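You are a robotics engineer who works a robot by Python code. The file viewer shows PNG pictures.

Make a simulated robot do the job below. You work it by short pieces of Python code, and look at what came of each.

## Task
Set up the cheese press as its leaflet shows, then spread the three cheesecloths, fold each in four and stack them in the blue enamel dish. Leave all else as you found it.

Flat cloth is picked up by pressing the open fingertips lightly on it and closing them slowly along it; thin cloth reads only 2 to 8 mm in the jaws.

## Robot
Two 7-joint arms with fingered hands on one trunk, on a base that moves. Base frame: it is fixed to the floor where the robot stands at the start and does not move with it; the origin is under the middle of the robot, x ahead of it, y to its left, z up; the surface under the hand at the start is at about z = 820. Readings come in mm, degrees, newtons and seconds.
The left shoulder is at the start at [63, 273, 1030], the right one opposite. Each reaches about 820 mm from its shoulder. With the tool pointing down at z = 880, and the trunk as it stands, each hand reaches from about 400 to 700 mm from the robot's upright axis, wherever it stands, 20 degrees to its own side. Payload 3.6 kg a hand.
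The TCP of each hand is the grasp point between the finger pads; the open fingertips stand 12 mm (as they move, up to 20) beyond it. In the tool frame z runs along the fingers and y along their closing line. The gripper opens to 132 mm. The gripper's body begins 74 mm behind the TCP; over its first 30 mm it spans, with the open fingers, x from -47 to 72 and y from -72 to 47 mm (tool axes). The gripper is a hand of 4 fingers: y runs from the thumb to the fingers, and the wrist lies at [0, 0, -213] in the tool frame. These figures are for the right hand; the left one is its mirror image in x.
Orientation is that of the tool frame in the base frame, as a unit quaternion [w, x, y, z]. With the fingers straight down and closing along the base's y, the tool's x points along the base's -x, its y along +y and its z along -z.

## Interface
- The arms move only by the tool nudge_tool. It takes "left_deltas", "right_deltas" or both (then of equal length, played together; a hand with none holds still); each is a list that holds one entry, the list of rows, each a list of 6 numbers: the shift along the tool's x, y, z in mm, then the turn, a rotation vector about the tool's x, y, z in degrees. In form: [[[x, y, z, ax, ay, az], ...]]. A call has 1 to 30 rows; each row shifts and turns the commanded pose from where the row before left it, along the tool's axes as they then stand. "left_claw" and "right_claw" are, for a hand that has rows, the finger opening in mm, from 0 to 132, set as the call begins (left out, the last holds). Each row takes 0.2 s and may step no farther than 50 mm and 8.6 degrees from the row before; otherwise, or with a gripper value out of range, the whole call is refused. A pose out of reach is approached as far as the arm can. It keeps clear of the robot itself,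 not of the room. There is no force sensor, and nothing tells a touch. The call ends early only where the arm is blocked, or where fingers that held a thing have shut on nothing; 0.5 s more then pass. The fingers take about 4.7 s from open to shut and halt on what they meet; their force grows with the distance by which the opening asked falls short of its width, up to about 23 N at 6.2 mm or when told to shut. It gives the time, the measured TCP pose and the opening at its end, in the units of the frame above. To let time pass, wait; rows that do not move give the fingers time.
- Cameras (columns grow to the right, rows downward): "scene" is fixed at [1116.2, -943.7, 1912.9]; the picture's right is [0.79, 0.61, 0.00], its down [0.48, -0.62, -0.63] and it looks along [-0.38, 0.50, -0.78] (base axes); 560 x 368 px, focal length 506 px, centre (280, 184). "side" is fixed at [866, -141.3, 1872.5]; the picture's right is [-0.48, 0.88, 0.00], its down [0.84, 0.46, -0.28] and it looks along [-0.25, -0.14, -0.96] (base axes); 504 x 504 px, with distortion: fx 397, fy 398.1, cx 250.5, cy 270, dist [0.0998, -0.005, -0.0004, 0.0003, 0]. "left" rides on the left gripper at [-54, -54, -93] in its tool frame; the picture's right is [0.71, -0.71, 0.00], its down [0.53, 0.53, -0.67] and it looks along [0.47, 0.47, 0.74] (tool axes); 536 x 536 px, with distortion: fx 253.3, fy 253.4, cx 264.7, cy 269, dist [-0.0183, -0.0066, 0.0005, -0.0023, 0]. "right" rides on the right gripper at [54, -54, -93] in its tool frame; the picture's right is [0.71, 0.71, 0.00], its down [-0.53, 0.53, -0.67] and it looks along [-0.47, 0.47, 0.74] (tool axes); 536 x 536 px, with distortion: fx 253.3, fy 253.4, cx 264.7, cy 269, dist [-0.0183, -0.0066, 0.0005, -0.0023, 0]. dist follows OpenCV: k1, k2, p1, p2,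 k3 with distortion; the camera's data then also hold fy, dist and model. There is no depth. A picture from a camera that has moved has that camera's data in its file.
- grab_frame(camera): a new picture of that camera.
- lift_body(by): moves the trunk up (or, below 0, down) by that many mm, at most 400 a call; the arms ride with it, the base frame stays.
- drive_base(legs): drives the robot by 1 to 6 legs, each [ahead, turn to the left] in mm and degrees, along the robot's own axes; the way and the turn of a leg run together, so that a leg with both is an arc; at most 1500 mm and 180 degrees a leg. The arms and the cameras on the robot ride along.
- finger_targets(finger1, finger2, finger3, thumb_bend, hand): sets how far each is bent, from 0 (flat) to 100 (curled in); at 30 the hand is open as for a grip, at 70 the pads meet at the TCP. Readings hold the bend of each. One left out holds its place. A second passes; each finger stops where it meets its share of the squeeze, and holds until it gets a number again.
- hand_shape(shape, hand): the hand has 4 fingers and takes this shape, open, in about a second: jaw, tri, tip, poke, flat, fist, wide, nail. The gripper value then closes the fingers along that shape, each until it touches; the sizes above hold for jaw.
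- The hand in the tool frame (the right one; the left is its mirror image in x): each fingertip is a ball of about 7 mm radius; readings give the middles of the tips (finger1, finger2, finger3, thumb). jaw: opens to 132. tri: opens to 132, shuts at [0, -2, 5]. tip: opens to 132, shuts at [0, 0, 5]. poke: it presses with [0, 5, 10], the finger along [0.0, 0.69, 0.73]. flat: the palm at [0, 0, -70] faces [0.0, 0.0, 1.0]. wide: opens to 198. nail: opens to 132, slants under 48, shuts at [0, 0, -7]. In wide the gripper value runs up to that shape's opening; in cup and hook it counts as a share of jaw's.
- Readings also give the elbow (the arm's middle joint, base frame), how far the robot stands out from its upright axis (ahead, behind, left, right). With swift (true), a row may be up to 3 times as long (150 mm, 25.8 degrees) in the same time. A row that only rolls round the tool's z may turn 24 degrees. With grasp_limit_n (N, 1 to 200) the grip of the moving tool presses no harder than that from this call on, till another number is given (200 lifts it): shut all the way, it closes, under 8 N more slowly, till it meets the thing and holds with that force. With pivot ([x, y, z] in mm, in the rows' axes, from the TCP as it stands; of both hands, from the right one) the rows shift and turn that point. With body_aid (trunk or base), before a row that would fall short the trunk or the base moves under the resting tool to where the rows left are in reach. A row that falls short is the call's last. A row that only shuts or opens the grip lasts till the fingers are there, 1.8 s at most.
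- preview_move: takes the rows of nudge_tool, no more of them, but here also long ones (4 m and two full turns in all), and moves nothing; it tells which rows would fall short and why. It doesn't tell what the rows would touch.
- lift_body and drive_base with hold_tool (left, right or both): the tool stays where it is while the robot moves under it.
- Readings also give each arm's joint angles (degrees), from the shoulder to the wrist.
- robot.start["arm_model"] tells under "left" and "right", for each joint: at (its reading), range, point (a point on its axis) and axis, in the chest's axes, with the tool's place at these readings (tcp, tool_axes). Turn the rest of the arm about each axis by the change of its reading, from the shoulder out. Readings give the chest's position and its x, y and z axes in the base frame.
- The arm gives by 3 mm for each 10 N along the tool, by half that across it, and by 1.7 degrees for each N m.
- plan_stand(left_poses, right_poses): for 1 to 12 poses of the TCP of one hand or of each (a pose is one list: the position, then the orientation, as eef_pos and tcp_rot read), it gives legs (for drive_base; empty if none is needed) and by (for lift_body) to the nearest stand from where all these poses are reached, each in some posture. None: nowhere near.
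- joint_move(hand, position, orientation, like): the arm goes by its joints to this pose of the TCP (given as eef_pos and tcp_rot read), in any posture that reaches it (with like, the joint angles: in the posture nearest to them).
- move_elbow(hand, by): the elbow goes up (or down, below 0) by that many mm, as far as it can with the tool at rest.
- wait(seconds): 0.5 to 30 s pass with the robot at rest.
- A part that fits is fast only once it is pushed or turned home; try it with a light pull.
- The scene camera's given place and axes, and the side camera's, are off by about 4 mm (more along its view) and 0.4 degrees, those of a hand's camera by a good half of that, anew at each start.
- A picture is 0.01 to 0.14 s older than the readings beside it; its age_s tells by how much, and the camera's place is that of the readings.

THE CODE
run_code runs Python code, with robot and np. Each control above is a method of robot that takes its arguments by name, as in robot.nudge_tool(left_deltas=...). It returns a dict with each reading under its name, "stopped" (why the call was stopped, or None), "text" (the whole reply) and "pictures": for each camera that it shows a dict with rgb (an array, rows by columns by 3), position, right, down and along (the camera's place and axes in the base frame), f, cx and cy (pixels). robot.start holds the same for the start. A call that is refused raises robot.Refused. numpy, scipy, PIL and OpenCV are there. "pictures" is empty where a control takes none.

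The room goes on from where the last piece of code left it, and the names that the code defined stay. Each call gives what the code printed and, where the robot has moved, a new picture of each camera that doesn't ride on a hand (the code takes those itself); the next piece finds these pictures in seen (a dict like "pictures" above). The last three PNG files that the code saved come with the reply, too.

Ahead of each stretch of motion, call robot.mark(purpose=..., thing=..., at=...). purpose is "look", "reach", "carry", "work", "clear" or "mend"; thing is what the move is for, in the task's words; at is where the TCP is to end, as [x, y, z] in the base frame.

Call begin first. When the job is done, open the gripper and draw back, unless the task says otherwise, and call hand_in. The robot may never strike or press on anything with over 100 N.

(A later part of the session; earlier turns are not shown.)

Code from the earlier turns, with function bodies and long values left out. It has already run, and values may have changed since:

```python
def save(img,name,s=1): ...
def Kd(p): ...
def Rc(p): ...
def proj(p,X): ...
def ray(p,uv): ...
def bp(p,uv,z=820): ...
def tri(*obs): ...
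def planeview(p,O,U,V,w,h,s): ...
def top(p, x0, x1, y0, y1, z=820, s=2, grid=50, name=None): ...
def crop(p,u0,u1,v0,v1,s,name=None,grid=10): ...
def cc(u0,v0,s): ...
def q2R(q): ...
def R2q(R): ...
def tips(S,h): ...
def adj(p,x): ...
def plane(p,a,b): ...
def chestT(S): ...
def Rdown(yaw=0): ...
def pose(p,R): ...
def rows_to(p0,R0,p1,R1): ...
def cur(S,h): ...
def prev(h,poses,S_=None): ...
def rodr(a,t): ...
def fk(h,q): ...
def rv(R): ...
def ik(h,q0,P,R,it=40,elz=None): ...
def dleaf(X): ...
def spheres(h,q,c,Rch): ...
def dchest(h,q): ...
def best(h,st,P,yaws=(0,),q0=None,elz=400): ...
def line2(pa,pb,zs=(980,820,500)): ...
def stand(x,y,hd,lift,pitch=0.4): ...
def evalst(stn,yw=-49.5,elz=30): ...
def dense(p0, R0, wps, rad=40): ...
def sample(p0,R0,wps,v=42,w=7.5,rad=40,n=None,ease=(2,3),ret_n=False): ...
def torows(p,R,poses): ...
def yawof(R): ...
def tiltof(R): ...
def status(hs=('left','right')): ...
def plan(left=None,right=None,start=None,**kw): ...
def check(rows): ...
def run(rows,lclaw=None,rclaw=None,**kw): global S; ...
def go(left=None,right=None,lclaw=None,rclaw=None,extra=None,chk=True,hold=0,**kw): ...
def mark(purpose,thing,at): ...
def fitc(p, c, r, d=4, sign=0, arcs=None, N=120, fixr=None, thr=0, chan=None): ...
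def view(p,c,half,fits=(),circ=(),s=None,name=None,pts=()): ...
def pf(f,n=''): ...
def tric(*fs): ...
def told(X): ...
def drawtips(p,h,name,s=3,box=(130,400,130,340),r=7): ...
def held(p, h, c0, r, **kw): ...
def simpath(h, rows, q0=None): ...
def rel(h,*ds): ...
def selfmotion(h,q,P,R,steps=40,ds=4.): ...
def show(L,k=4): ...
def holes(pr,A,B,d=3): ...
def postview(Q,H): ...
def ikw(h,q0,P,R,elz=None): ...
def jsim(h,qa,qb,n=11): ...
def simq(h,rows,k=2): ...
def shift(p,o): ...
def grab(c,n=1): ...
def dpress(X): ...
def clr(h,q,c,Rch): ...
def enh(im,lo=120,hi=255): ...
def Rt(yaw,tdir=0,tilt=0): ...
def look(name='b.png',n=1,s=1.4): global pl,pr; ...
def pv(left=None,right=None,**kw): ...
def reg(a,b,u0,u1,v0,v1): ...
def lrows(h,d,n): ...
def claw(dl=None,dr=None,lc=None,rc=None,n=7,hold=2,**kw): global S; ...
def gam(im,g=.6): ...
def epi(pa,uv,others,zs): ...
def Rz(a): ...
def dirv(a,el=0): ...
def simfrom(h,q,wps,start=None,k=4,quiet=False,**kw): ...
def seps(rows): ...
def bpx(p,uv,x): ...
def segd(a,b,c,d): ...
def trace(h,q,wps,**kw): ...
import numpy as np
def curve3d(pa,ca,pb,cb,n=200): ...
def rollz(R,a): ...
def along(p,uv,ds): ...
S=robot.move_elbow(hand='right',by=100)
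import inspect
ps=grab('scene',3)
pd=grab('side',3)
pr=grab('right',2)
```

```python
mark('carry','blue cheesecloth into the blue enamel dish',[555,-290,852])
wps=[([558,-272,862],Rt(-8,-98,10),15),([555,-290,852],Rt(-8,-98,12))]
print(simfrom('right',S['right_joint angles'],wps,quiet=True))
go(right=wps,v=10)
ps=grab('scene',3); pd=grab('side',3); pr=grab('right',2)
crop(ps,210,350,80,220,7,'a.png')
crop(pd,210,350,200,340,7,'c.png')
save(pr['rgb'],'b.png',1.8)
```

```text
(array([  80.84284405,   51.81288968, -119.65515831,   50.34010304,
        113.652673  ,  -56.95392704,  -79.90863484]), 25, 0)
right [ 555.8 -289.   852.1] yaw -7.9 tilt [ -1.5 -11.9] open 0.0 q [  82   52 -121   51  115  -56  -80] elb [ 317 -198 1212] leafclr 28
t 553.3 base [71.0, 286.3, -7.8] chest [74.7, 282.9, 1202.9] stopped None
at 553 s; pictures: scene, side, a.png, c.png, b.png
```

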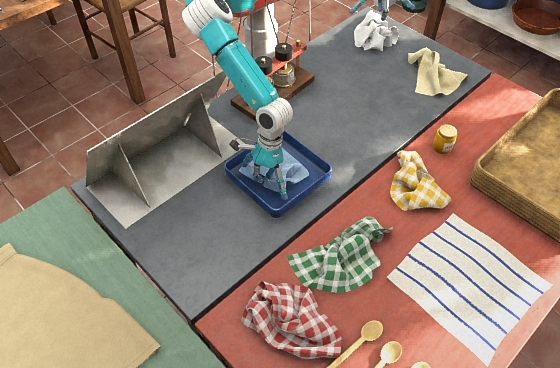

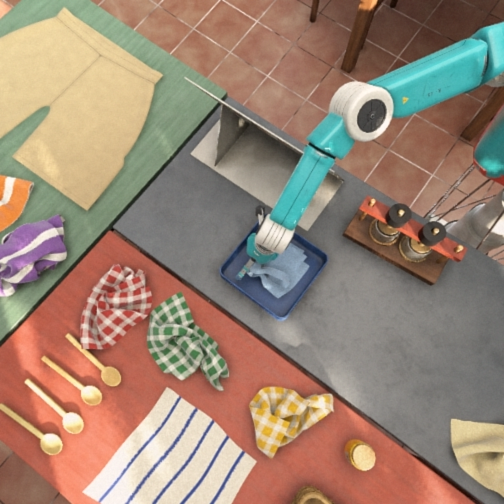

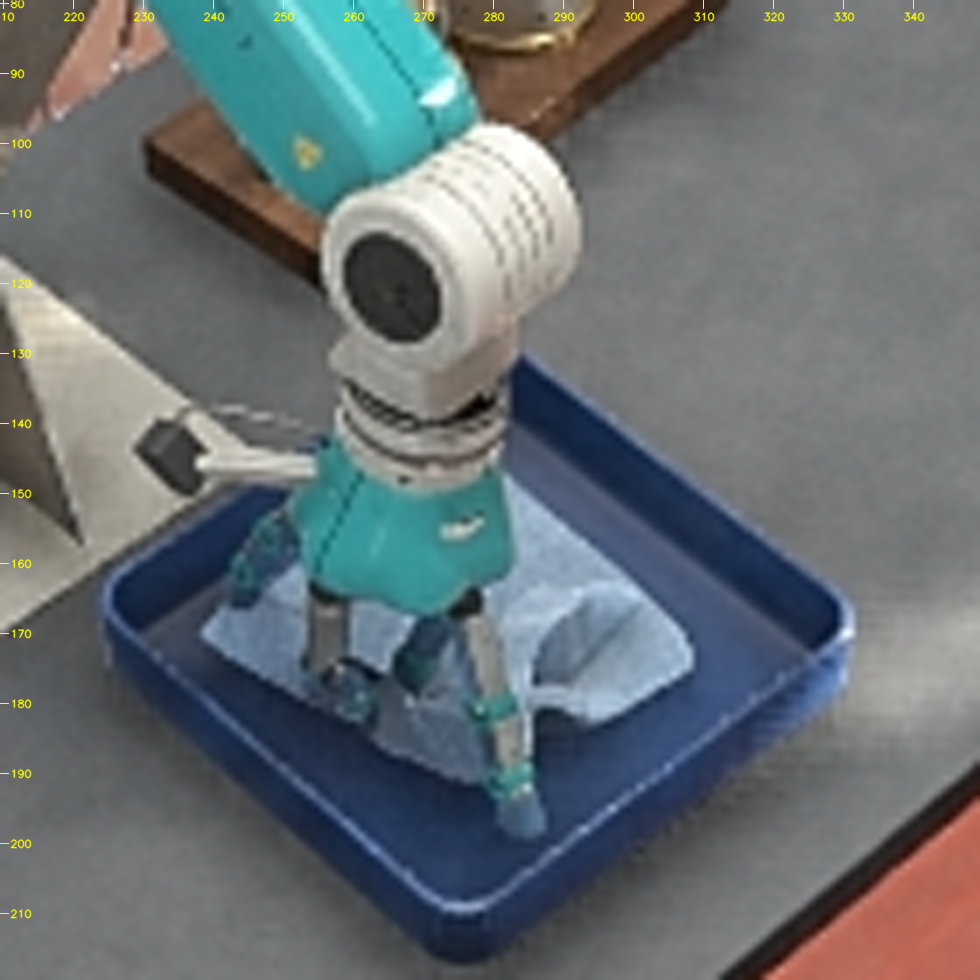

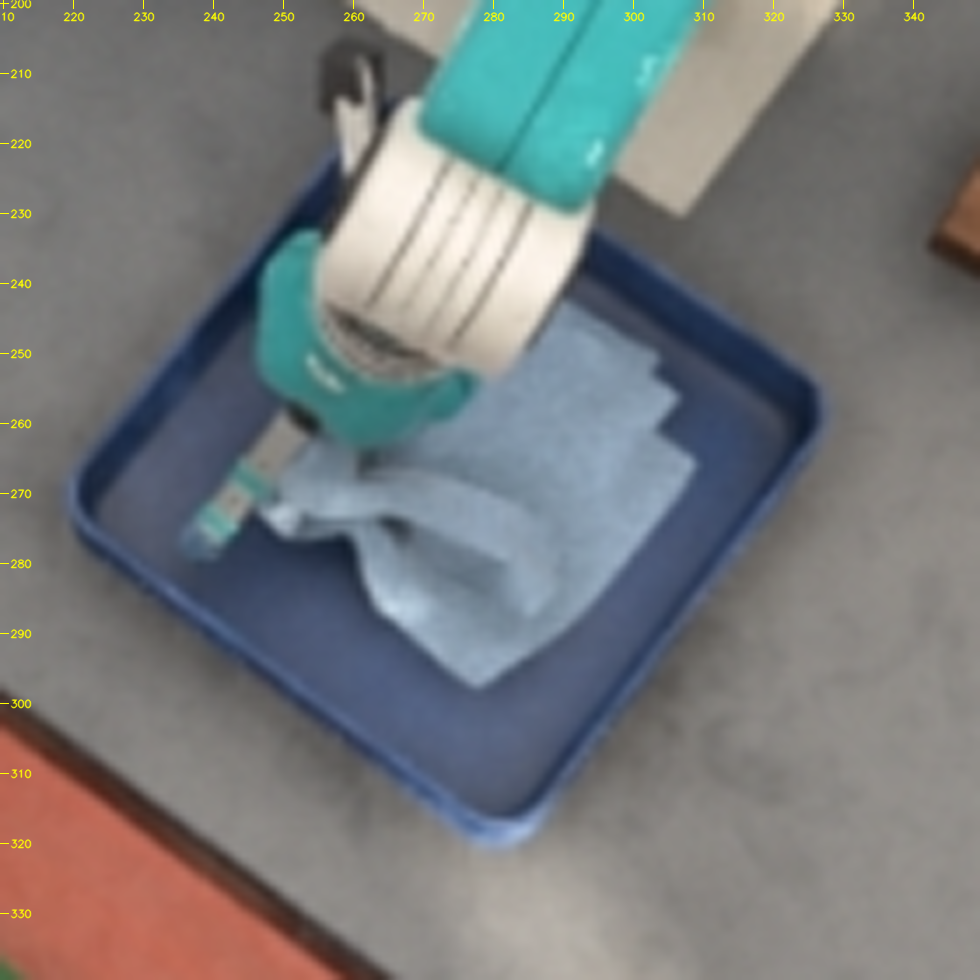

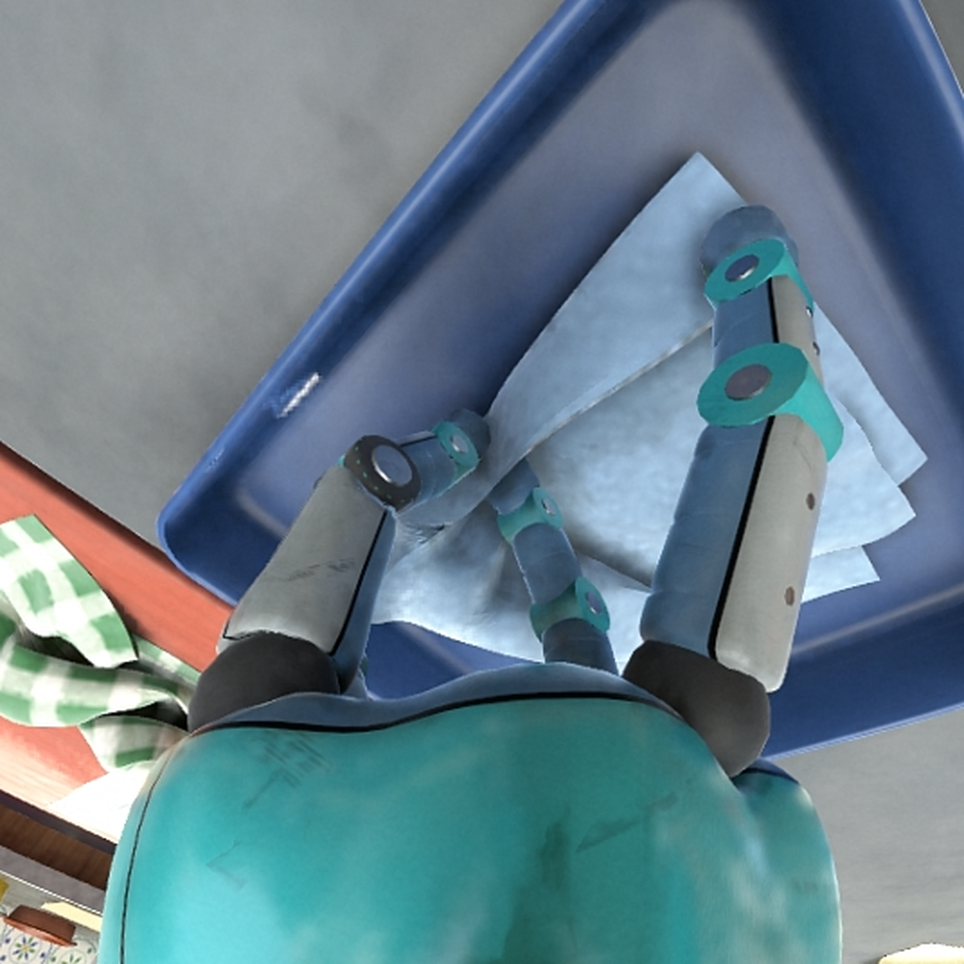

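```python
mark('clear','blue cheesecloth',[545,-90,1000])
claw(dr=[0,0,0],rc=26,n=1,hold=0)
go(right=[([555,-283,905],Rt(-8,-98,10),25),([545,-90,1000],Rdown(-8))],v=30)
ps=grab('scene',4); pd=grab('side',4); pr=grab('right',2)
crop(ps,210,350,100,220,7,'a.png')
top(pd,440,700,-360,-100,z=828,s=3.6,name='c.png')
save(pr['rgb'],'b.png',1.8)
```

```text
right [ 555.8 -289.4  852.4] yaw -8.0 tilt [ -1.4 -11.9] open 27.2 q [  82   52 -121   51  115  -56  -80] elb [ 317 -198 1212] leafclr 28
t 554.4 base [71.0, 286.3, -7.8] chest [74.7, 282.9, 1202.9] stopped None
right [545.8 -89.8 999.4] yaw -7.9 tilt [-0.2 -0.1] open 26.6 q [ 106   58 -119   86  118  -63  -55] elb [ 301 -185 1335] leafclr 93
t 557.0 base [71.0, 286.3, -7.8] chest [74.5, 282.9, 1203.0] stopped None
at 557 s; pictures: scene, side, a.png, c.png, b.png
```

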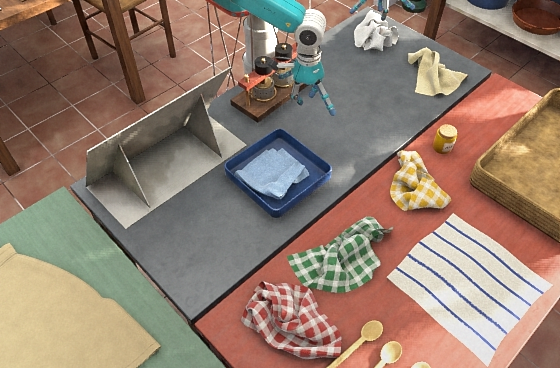

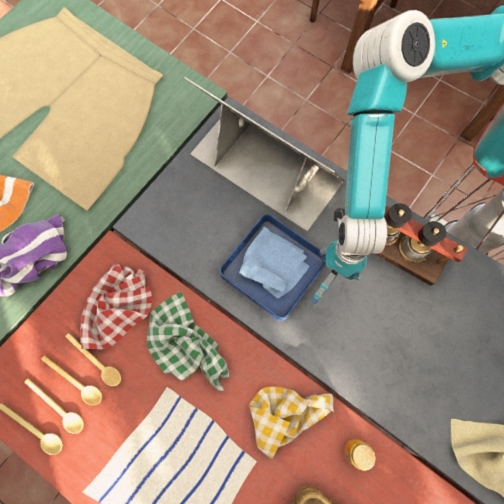

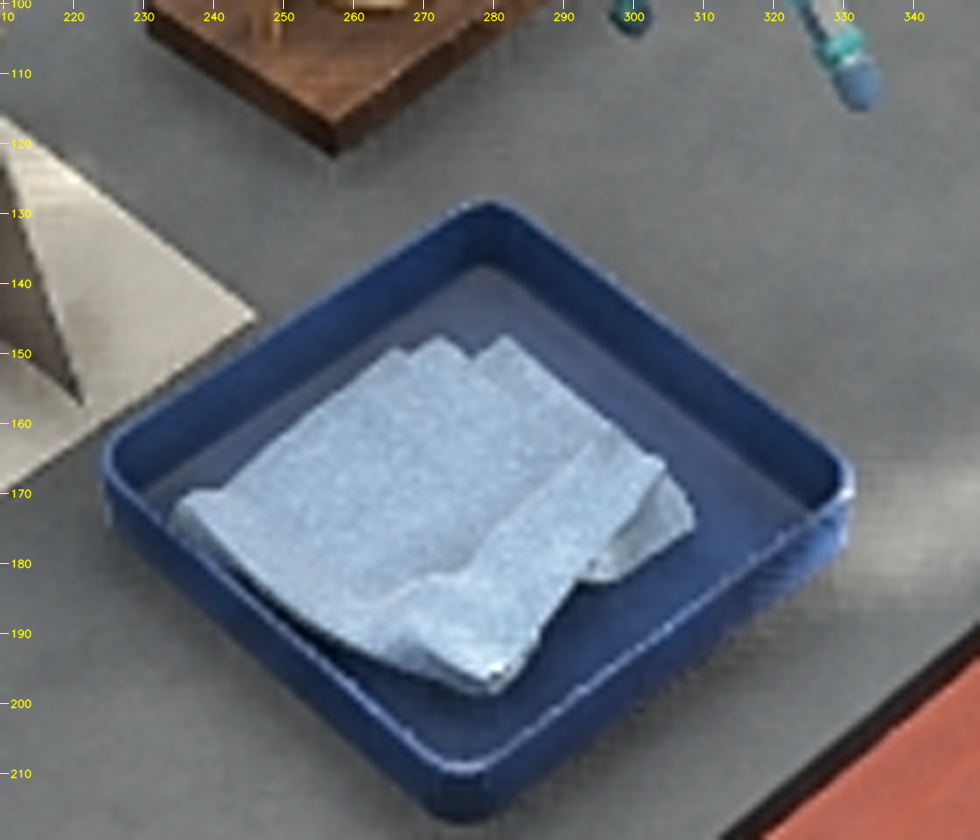

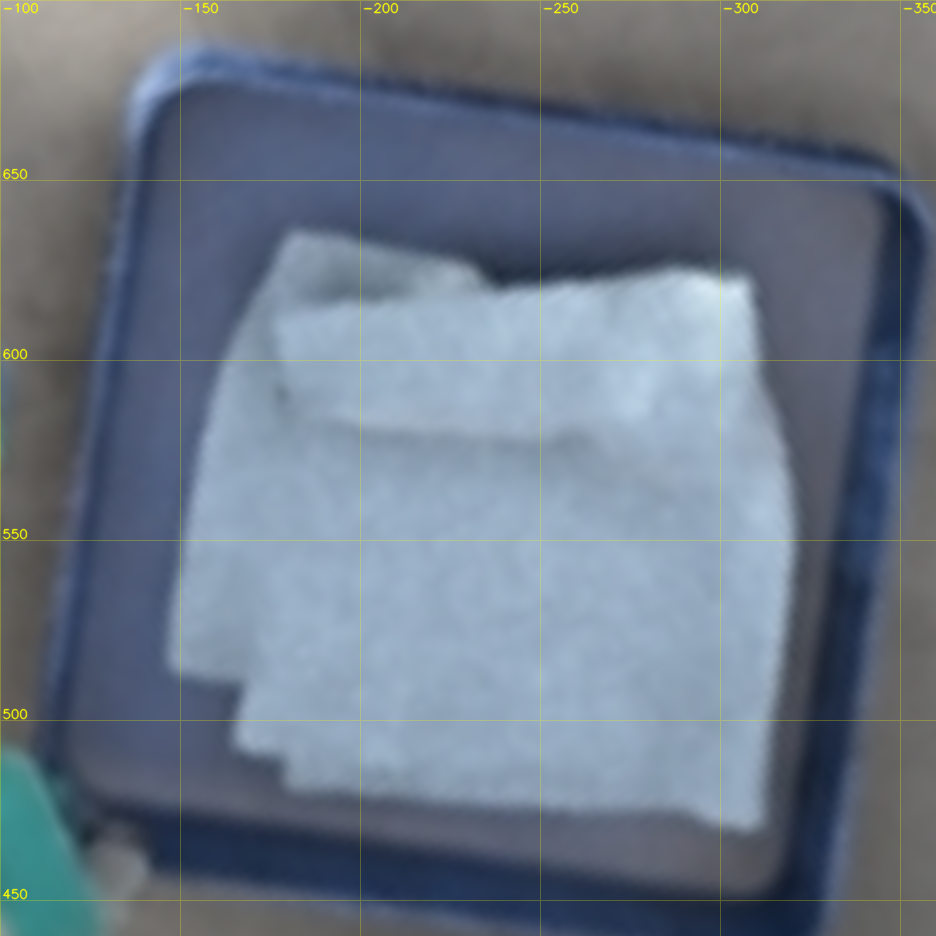

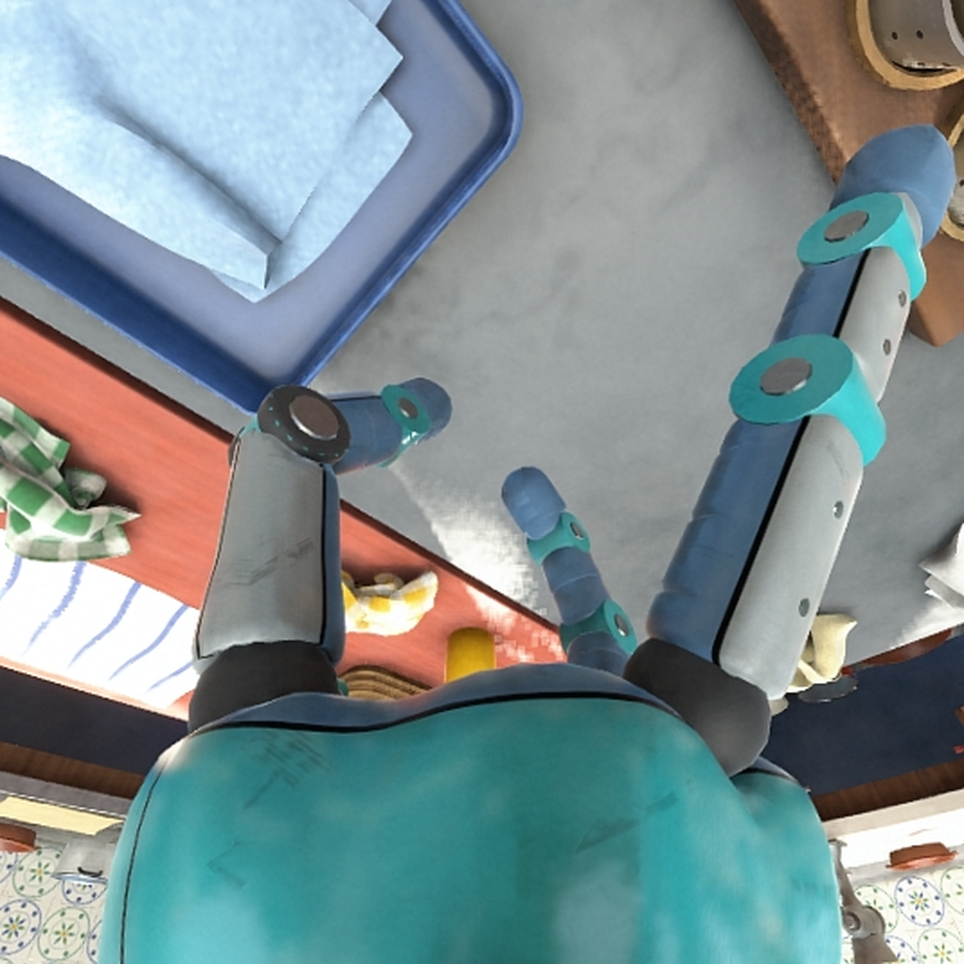

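```python
crop(pd,232,315,222,305,12,'a.png',grid=5)
crop(ps,228,315,140,205,12,'c.png',grid=5)
crop(pr,0,260,0,200,4.5,'b.png',grid=20)
```

```text
at 557 s; pictures: a.png, c.png, b.png
```

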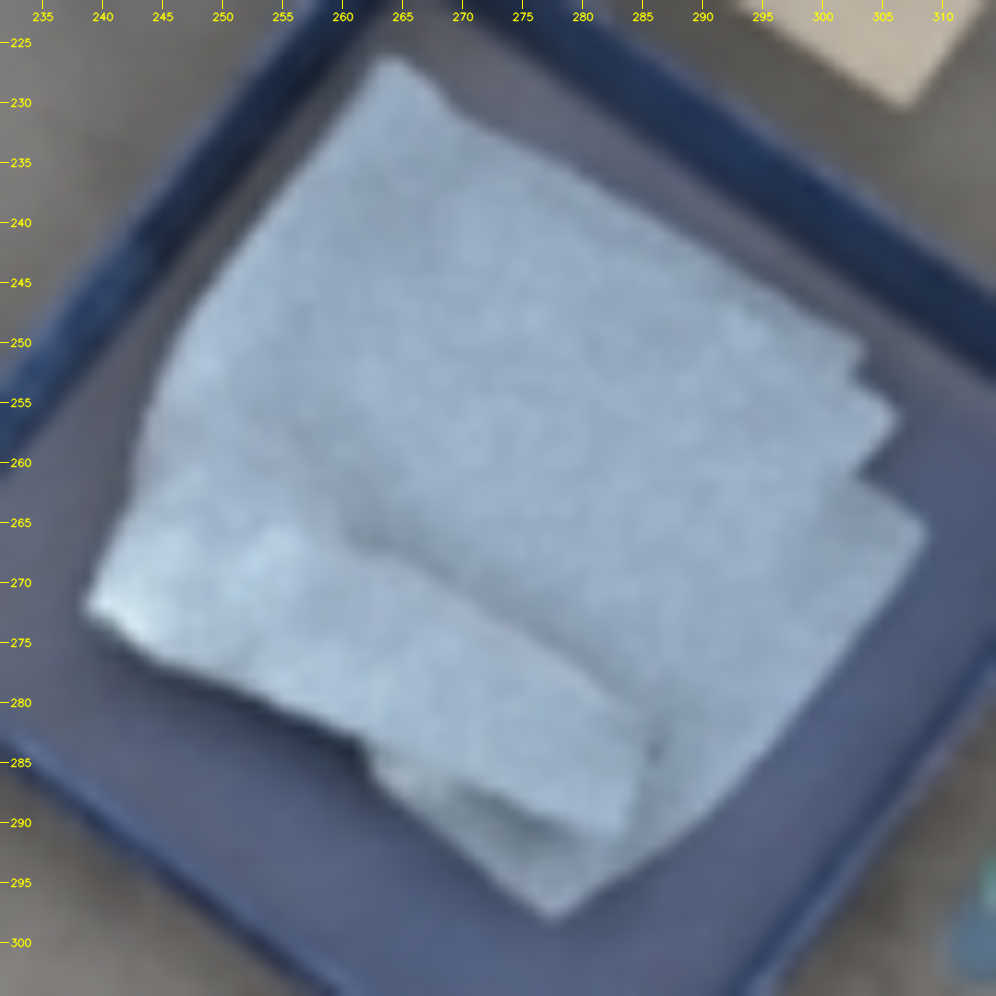

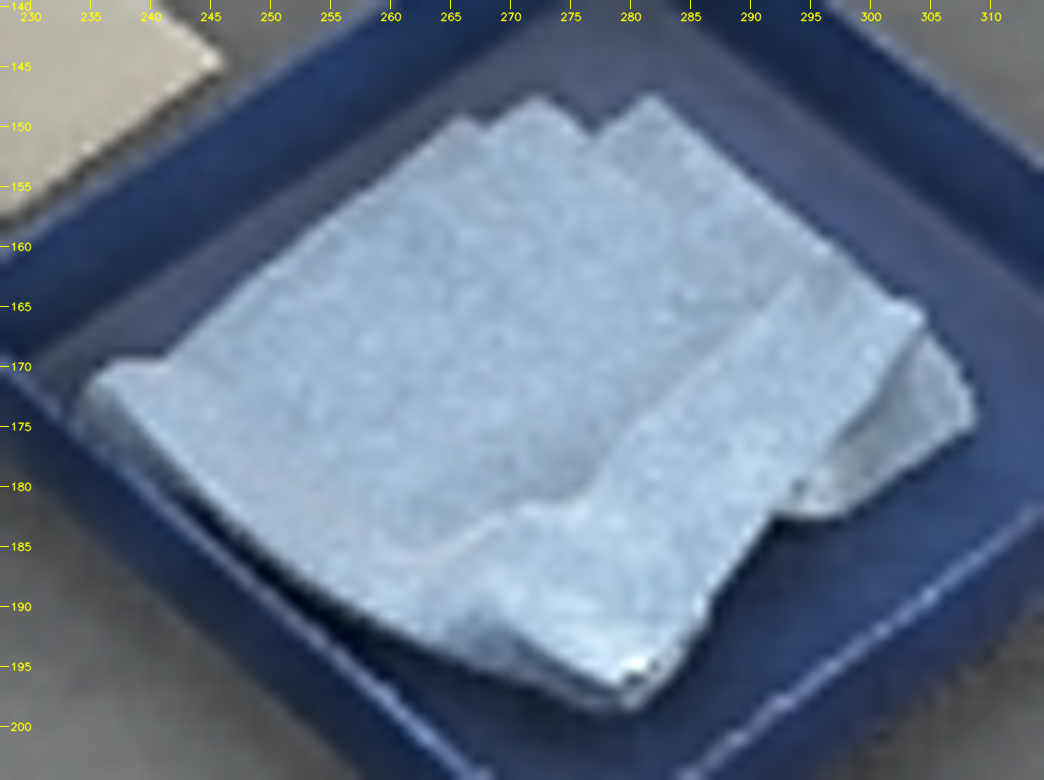

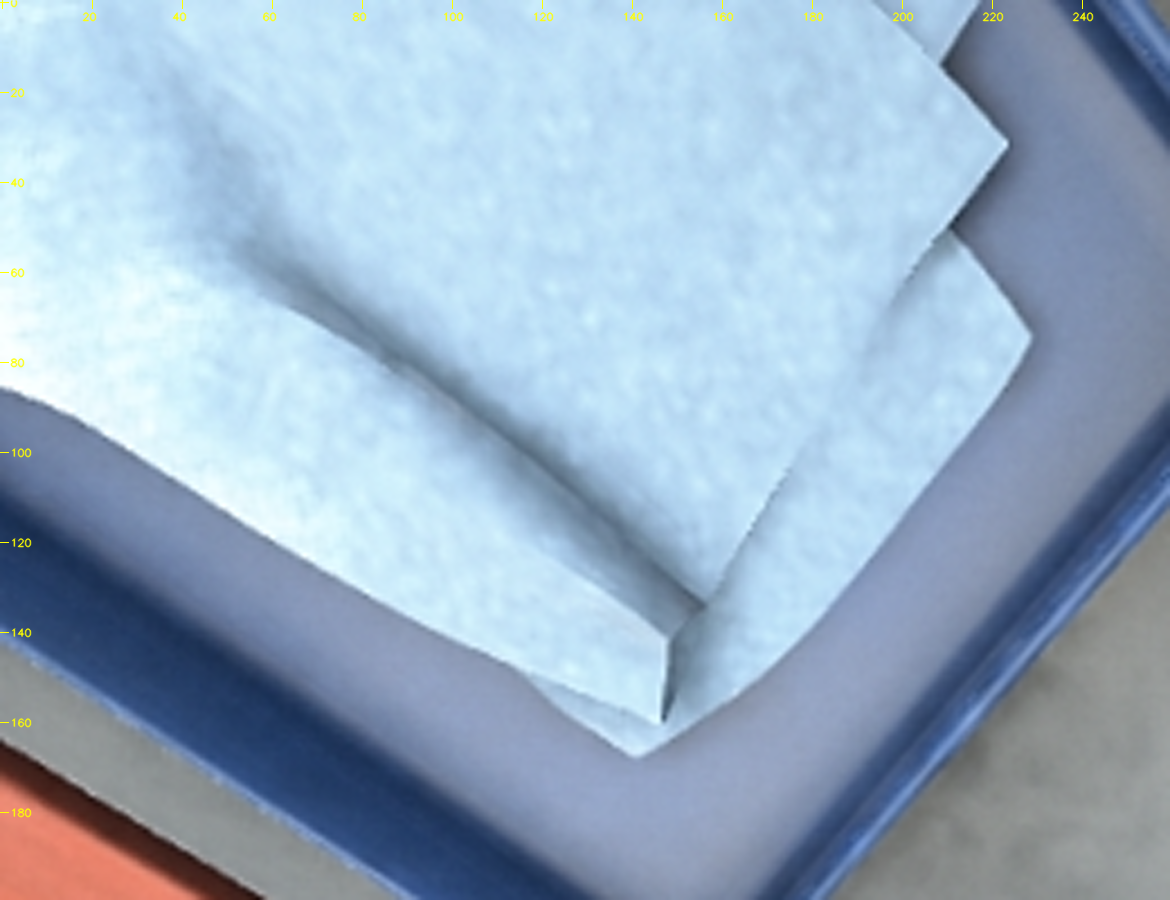

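```python
def t3(a,b,c=None):
    L=[(pd,a),(ps,b)]+([(pr,c)] if c else [])
    X,e=tri(*L);print(np.round(X),np.round(e,1).tolist())
t3((283.5,291),(304.5,165.8),(147,159.5))
t3((277.5,298),(309,174.5),(141,168))
t3((308.7,266),(281.8,147.3),(228.7,74))
t3((306.3,256),(272.3,147.3),(223.5,31.5))
t3((303.5,250),(266,149.3))
t3((238.7,272),(280.5,196))
t3((264,226),(235.5,170.5))
print(tri((ps,(300,164.5)),(pr,(148,141))))
```

```text
[ 616. -176.  848.] [[-0.3, 0.0], [-0.1, -0.1], [0.8, 0.4]]
[ 637. -181.  831.] [[-0.1, 0.2], [-0.0, -0.1], [0.1, -0.4]]
[ 516. -148.  832.] [[-0.3, -0.4], [0.0, 0.1], [1.1, 1.8]]
[ 495. -166.  834.] [[-0.3, -0.1], [-0.1, -0.0], [0.8, 0.9]]
[ 481. -180.  829.] [[-0.1, 0.3], [-0.3, -0.1]]
[ 630. -303.  853.] [[-0.1, 0.7], [-0.6, -0.3]]
[ 477. -307.  848.] [[-0.0, 0.2], [-0.1, -0.1]]
(array([ 601.96449859, -180.35400086,  846.53074642]), [array([-0.8,  0.2]), array([0.9, 2.6])])
at 557 s; pictures: none, as the robot has not moved
```

```python
ps=grab('scene',8); pd=grab('side',6); pl=grab('left',3)
top(ps,300,850,250,680,z=823,s=2.2,name='a.png')
top(pd,500,850,250,520,z=823,s=3,name='c.png')
crop(pl,100,300,120,310,5.5,'b.png',grid=10)
```

```text
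at 557 s; pictures: a.png, c.png, b.png
```

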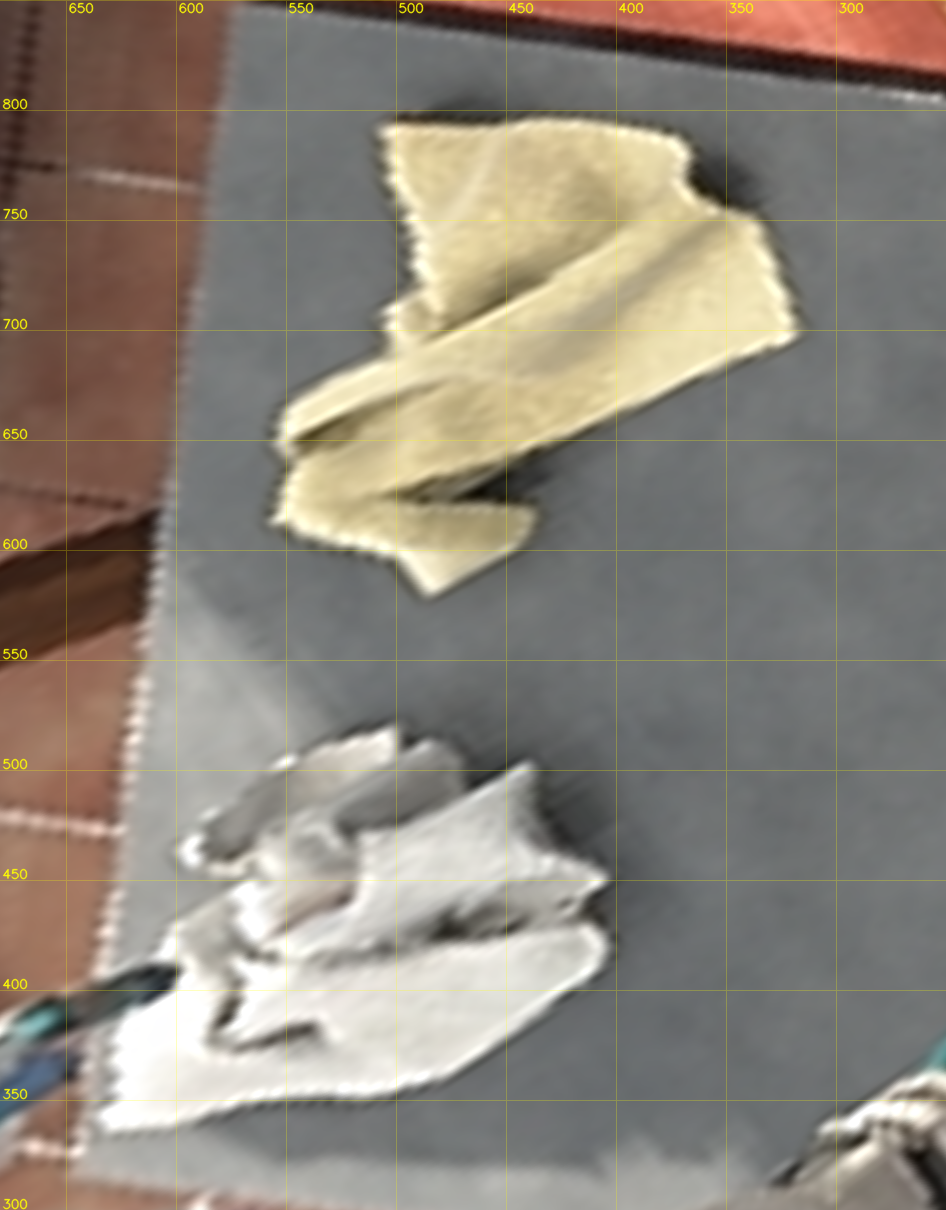

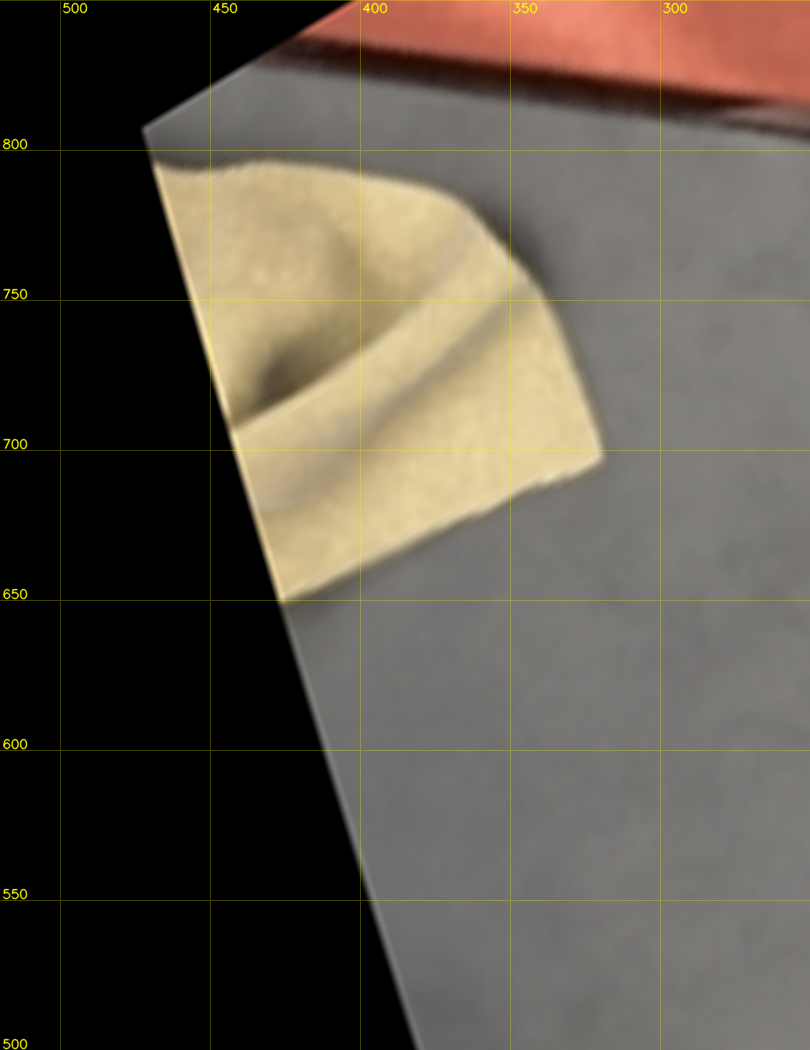

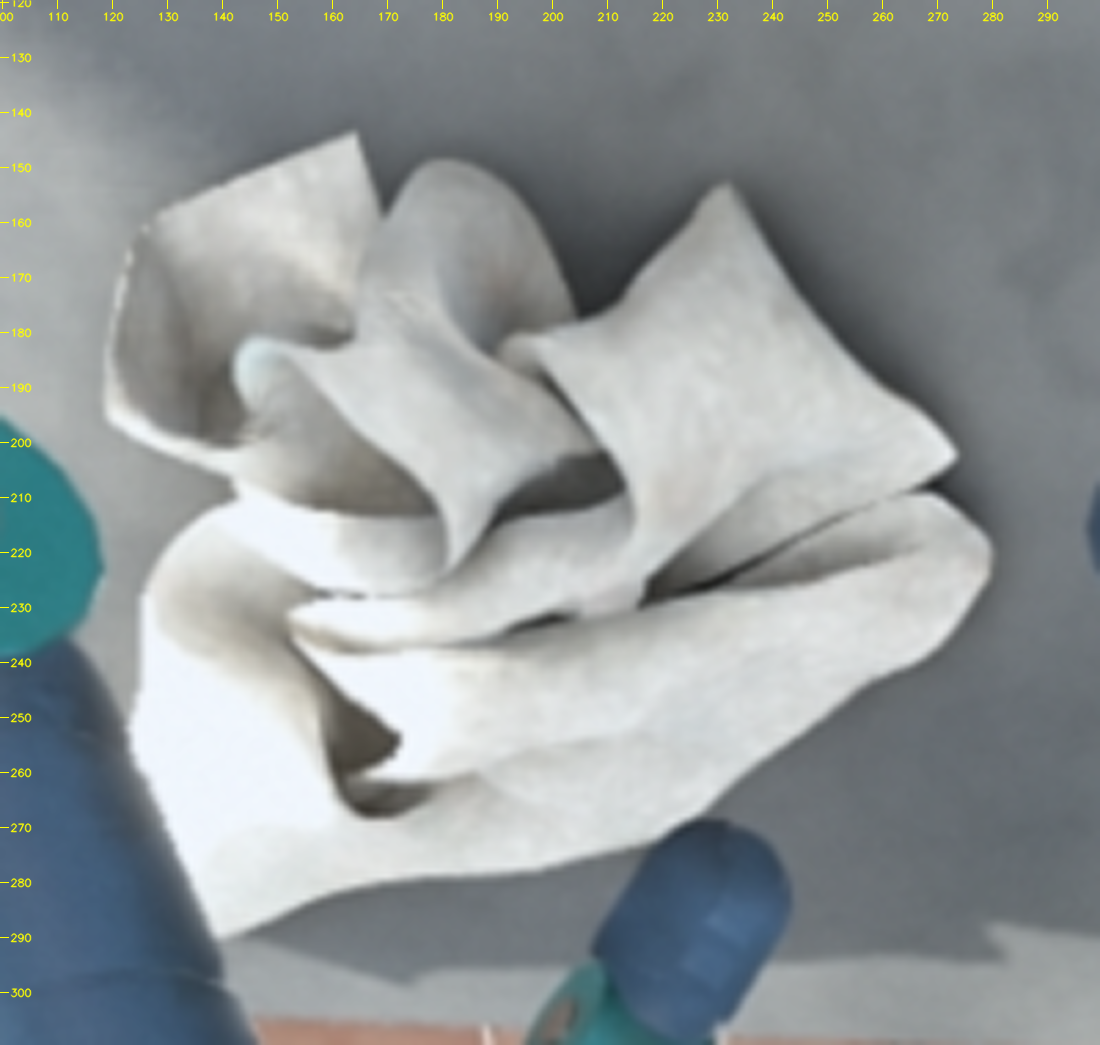

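```python
ql=np.array(S['left_joint angles'])
for yaw in (-22,):
  for tl in (0,5):
    wps=[([640,370,930],Rt(yaw+10,-22,tl),40),([704,348,880],Rt(yaw,-22,tl),15),([704,348,832],Rt(yaw,-22,tl))]
    print(yaw,tl,simfrom('left',ql,wps,quiet=True))
    r=pv(left=wps)
wps=[([640,370,930],Rt(-12,-22,5),40),([704,348,880],Rt(-22,-22,5),15),([704,348,832],Rt(-22,-22,5),0),([690,320,850],Rt(-22,-22,5),10),([595,135,848],Rt(-22,-60,15))]
print(simfrom('left',ql,wps,k=3))
print(S['left_fingertips'],S['right_fingertips'])
```

```text
-22 0 (array([ 78.79366531,   6.65579352, -98.60410168,  11.99066381,
       -68.62117273,  71.36892396, -85.73118864]), 226, 15)
13 left hand would fall short: row 11, 12, 13 (row 11: the arm is stretched; short by 5.0 mm and 0.0 degrees; the last pose is in reach with the trunk moved by -50.0 mm; with body_aid the robot looks for a place from which the rows are in reach)
-22 5 (array([  81.05201928,   12.44636165, -106.35685166,   25.28272524,
        -64.90957323,   61.72482163,  -78.96085566]), 226, 0)
13 every row is in reach
[498 399 987] [ 120   47 -125  117  -75   46   32] [ 413  607 1389] 226 0
[555 387 964] [ 111   44 -120  102  -73   49    2] [ 435  600 1348] 239 0
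[615 375 940] [ 102   39 -115   84  -70   53  -31] [ 453  584 1299] 266 0
[692 352 890] [  90   24 -108   48  -66   60  -66] [ 462  523 1212] 309 0
[680 301 850] [  86   14 -108   37  -66   59  -68] [ 450  475 1173] 265 0
[625 194 849] [  89    6 -108   44  -68   52  -54] [ 438  435 1178] 186 0
[595 135 848] [  89    0 -107   41  -69   49  -49] [ 421  403 1172] 147 0
(array([  89.35023165,   -0.32785524, -107.28903886,   41.31389202,
        -68.77409224,   48.61781423,  -49.22606227]), 147, 0)
[[-95.9, 0.0, -9.1], [0.3, 28.9, 5.0], [96.1, 0.1, -9.8], [-0.3, -28.1, 4.2]] [[96.7, 0.5, -10.1], [0.0, 20.4, 5.6], [-95.9, 0.0, -9.7], [-0.2, -18.7, 4.9]]
at 557 s; pictures: scene, side
```

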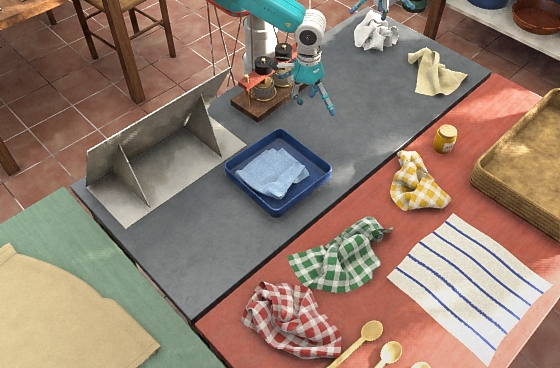

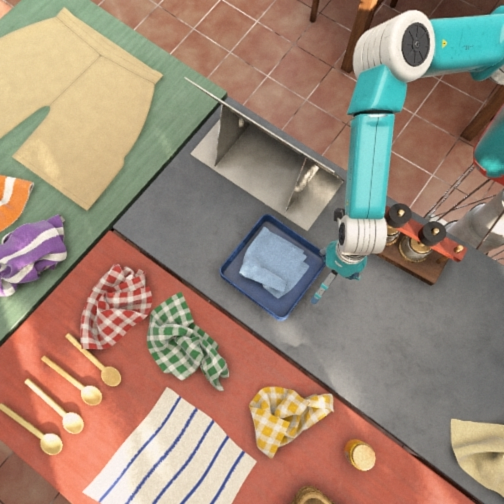

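```python
mark('reach','cream cheesecloth corner',[704,348,885])
go(left=[([640,370,945],Rt(-12,-22,5),40),([704,348,890],Rt(-22,-22,5))],lclaw=40,v=34)
pl=grab('left',3); pd=grab('side',3)
save(pl['rgb'],'b.png',2)
top(pl,560,840,260,580,z=823,s=3,name='a.png')
```

```text
left [704.4 348.2 888.8] yaw -21.9 tilt [ 4.4 -1.8] open 38.2 q [  88   21 -105   40  -66   64  -72] elb [ 460  508 1198] leafclr 317
t 560.0 base [71.0, 286.3, -7.8] chest [74.7, 282.9, 1203.0] stopped None
at 560 s; pictures: scene, side, b.png, a.png
```

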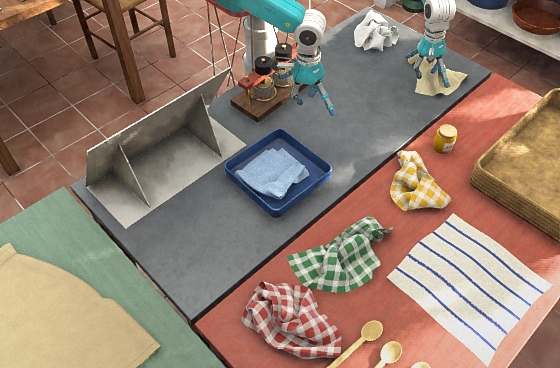

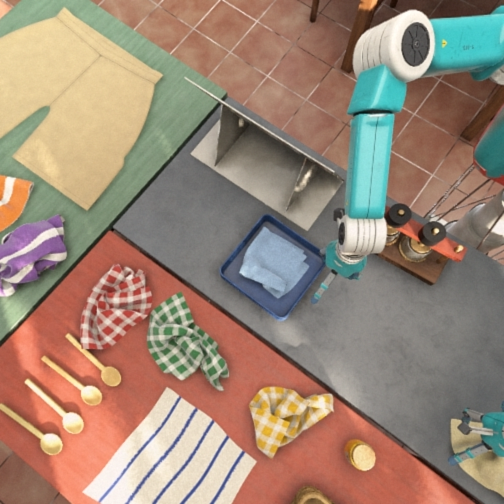

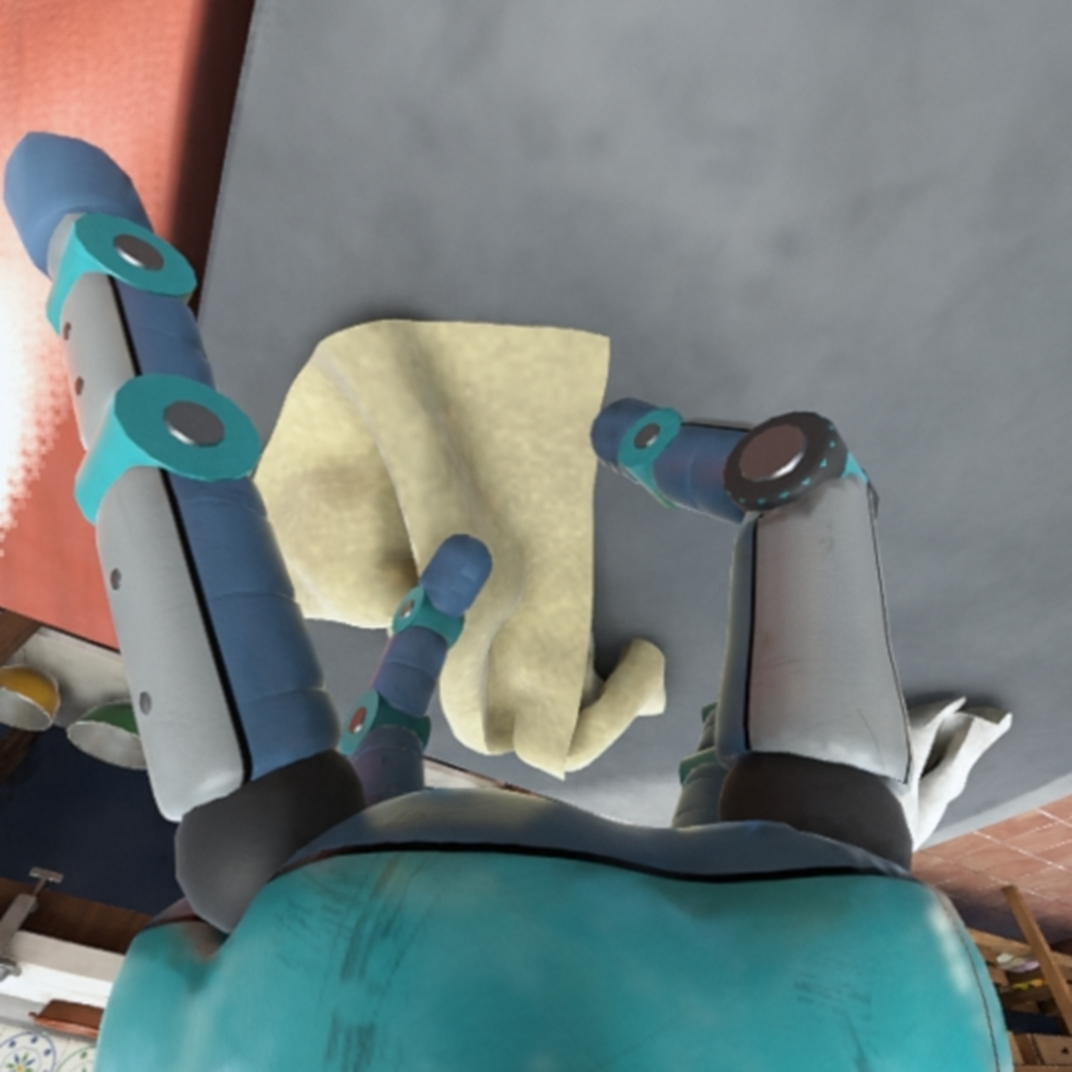

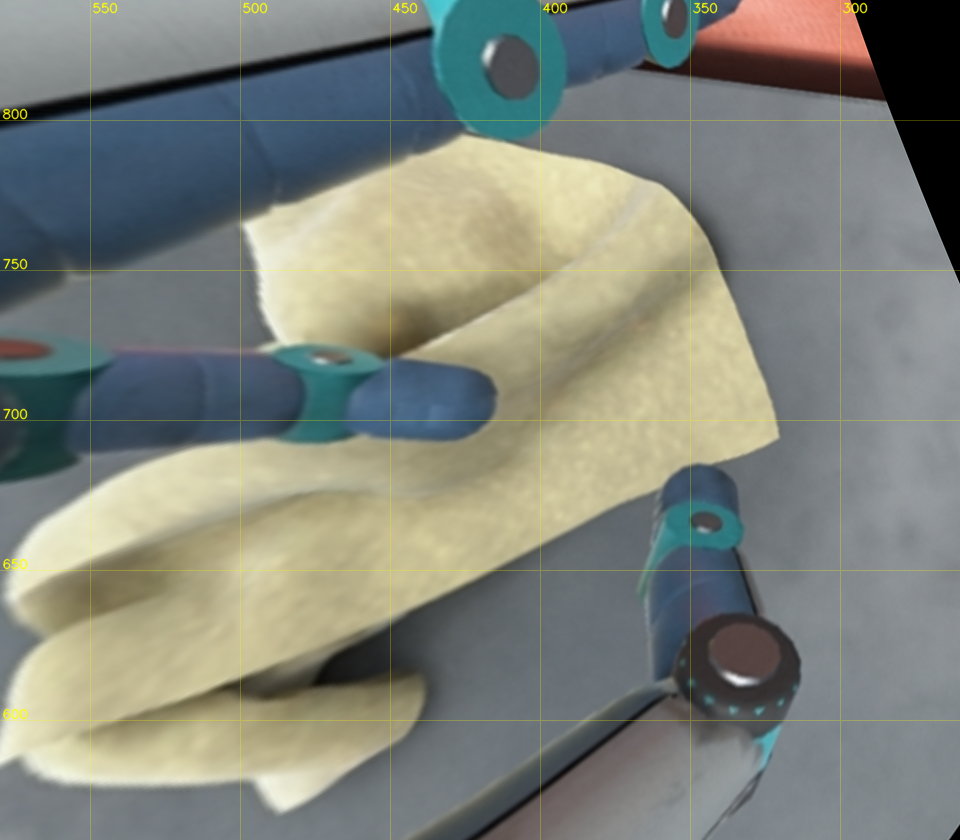

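```python
mark('reach','cream cheesecloth corner',[705,352,832])
go(left=[([705,353,832],Rt(-22,-22,5))],v=20)
claw(dl=[0,0,0],lc=0,n=1,hold=0)
mark('carry','cream cheesecloth',[505,190,846])
go(left=[([690,348,846],Rt(-22,-22,4),8),([510,295,846],Rt(-30,-22,0),70),([505,190,846],Rt(-10,-22,0))],v=24)
pl=grab('left',3); pd=grab('side',4); ps=grab('scene',4)
save(pl['rgb'],'b.png',1.6)
top(pd,400,780,80,480,z=823,s=2.6,name='a.png')
top(ps,400,780,80,480,z=823,s=2.6,name='c.png')
```

```text
left [705.1 352.  834.6] yaw -21.9 tilt [ 4.5 -1.9] open 39.4 q [  81   14 -105   28  -67   62  -78] elb [ 449  487 1151] leafclr 289
t 561.6 base [71.0, 286.3, -7.8] chest [74.2, 282.9, 1203.1] stopped None
left [705.1 352.  835.6] yaw -21.9 tilt [ 4.7 -1.8] open 0.0 q [  82   14 -105   28  -67   62  -78] elb [ 449  487 1152] leafclr 290
t 564.1 base [71.0, 286.3, -7.8] chest [74.0, 282.9, 1202.9] stopped None
left [503.2 191.3 843.3] yaw -10.2 tilt [-0.1 -0.2] open 0.0 q [  96    7 -111   68  -71   55  -19] elb [ 437  426 1215] leafclr 80
t 567.6 base [71.0, 286.3, -7.8] chest [74.7, 283.0, 1202.8] stopped None
at 568 s; pictures: scene, side, b.png, a.png, c.png
```

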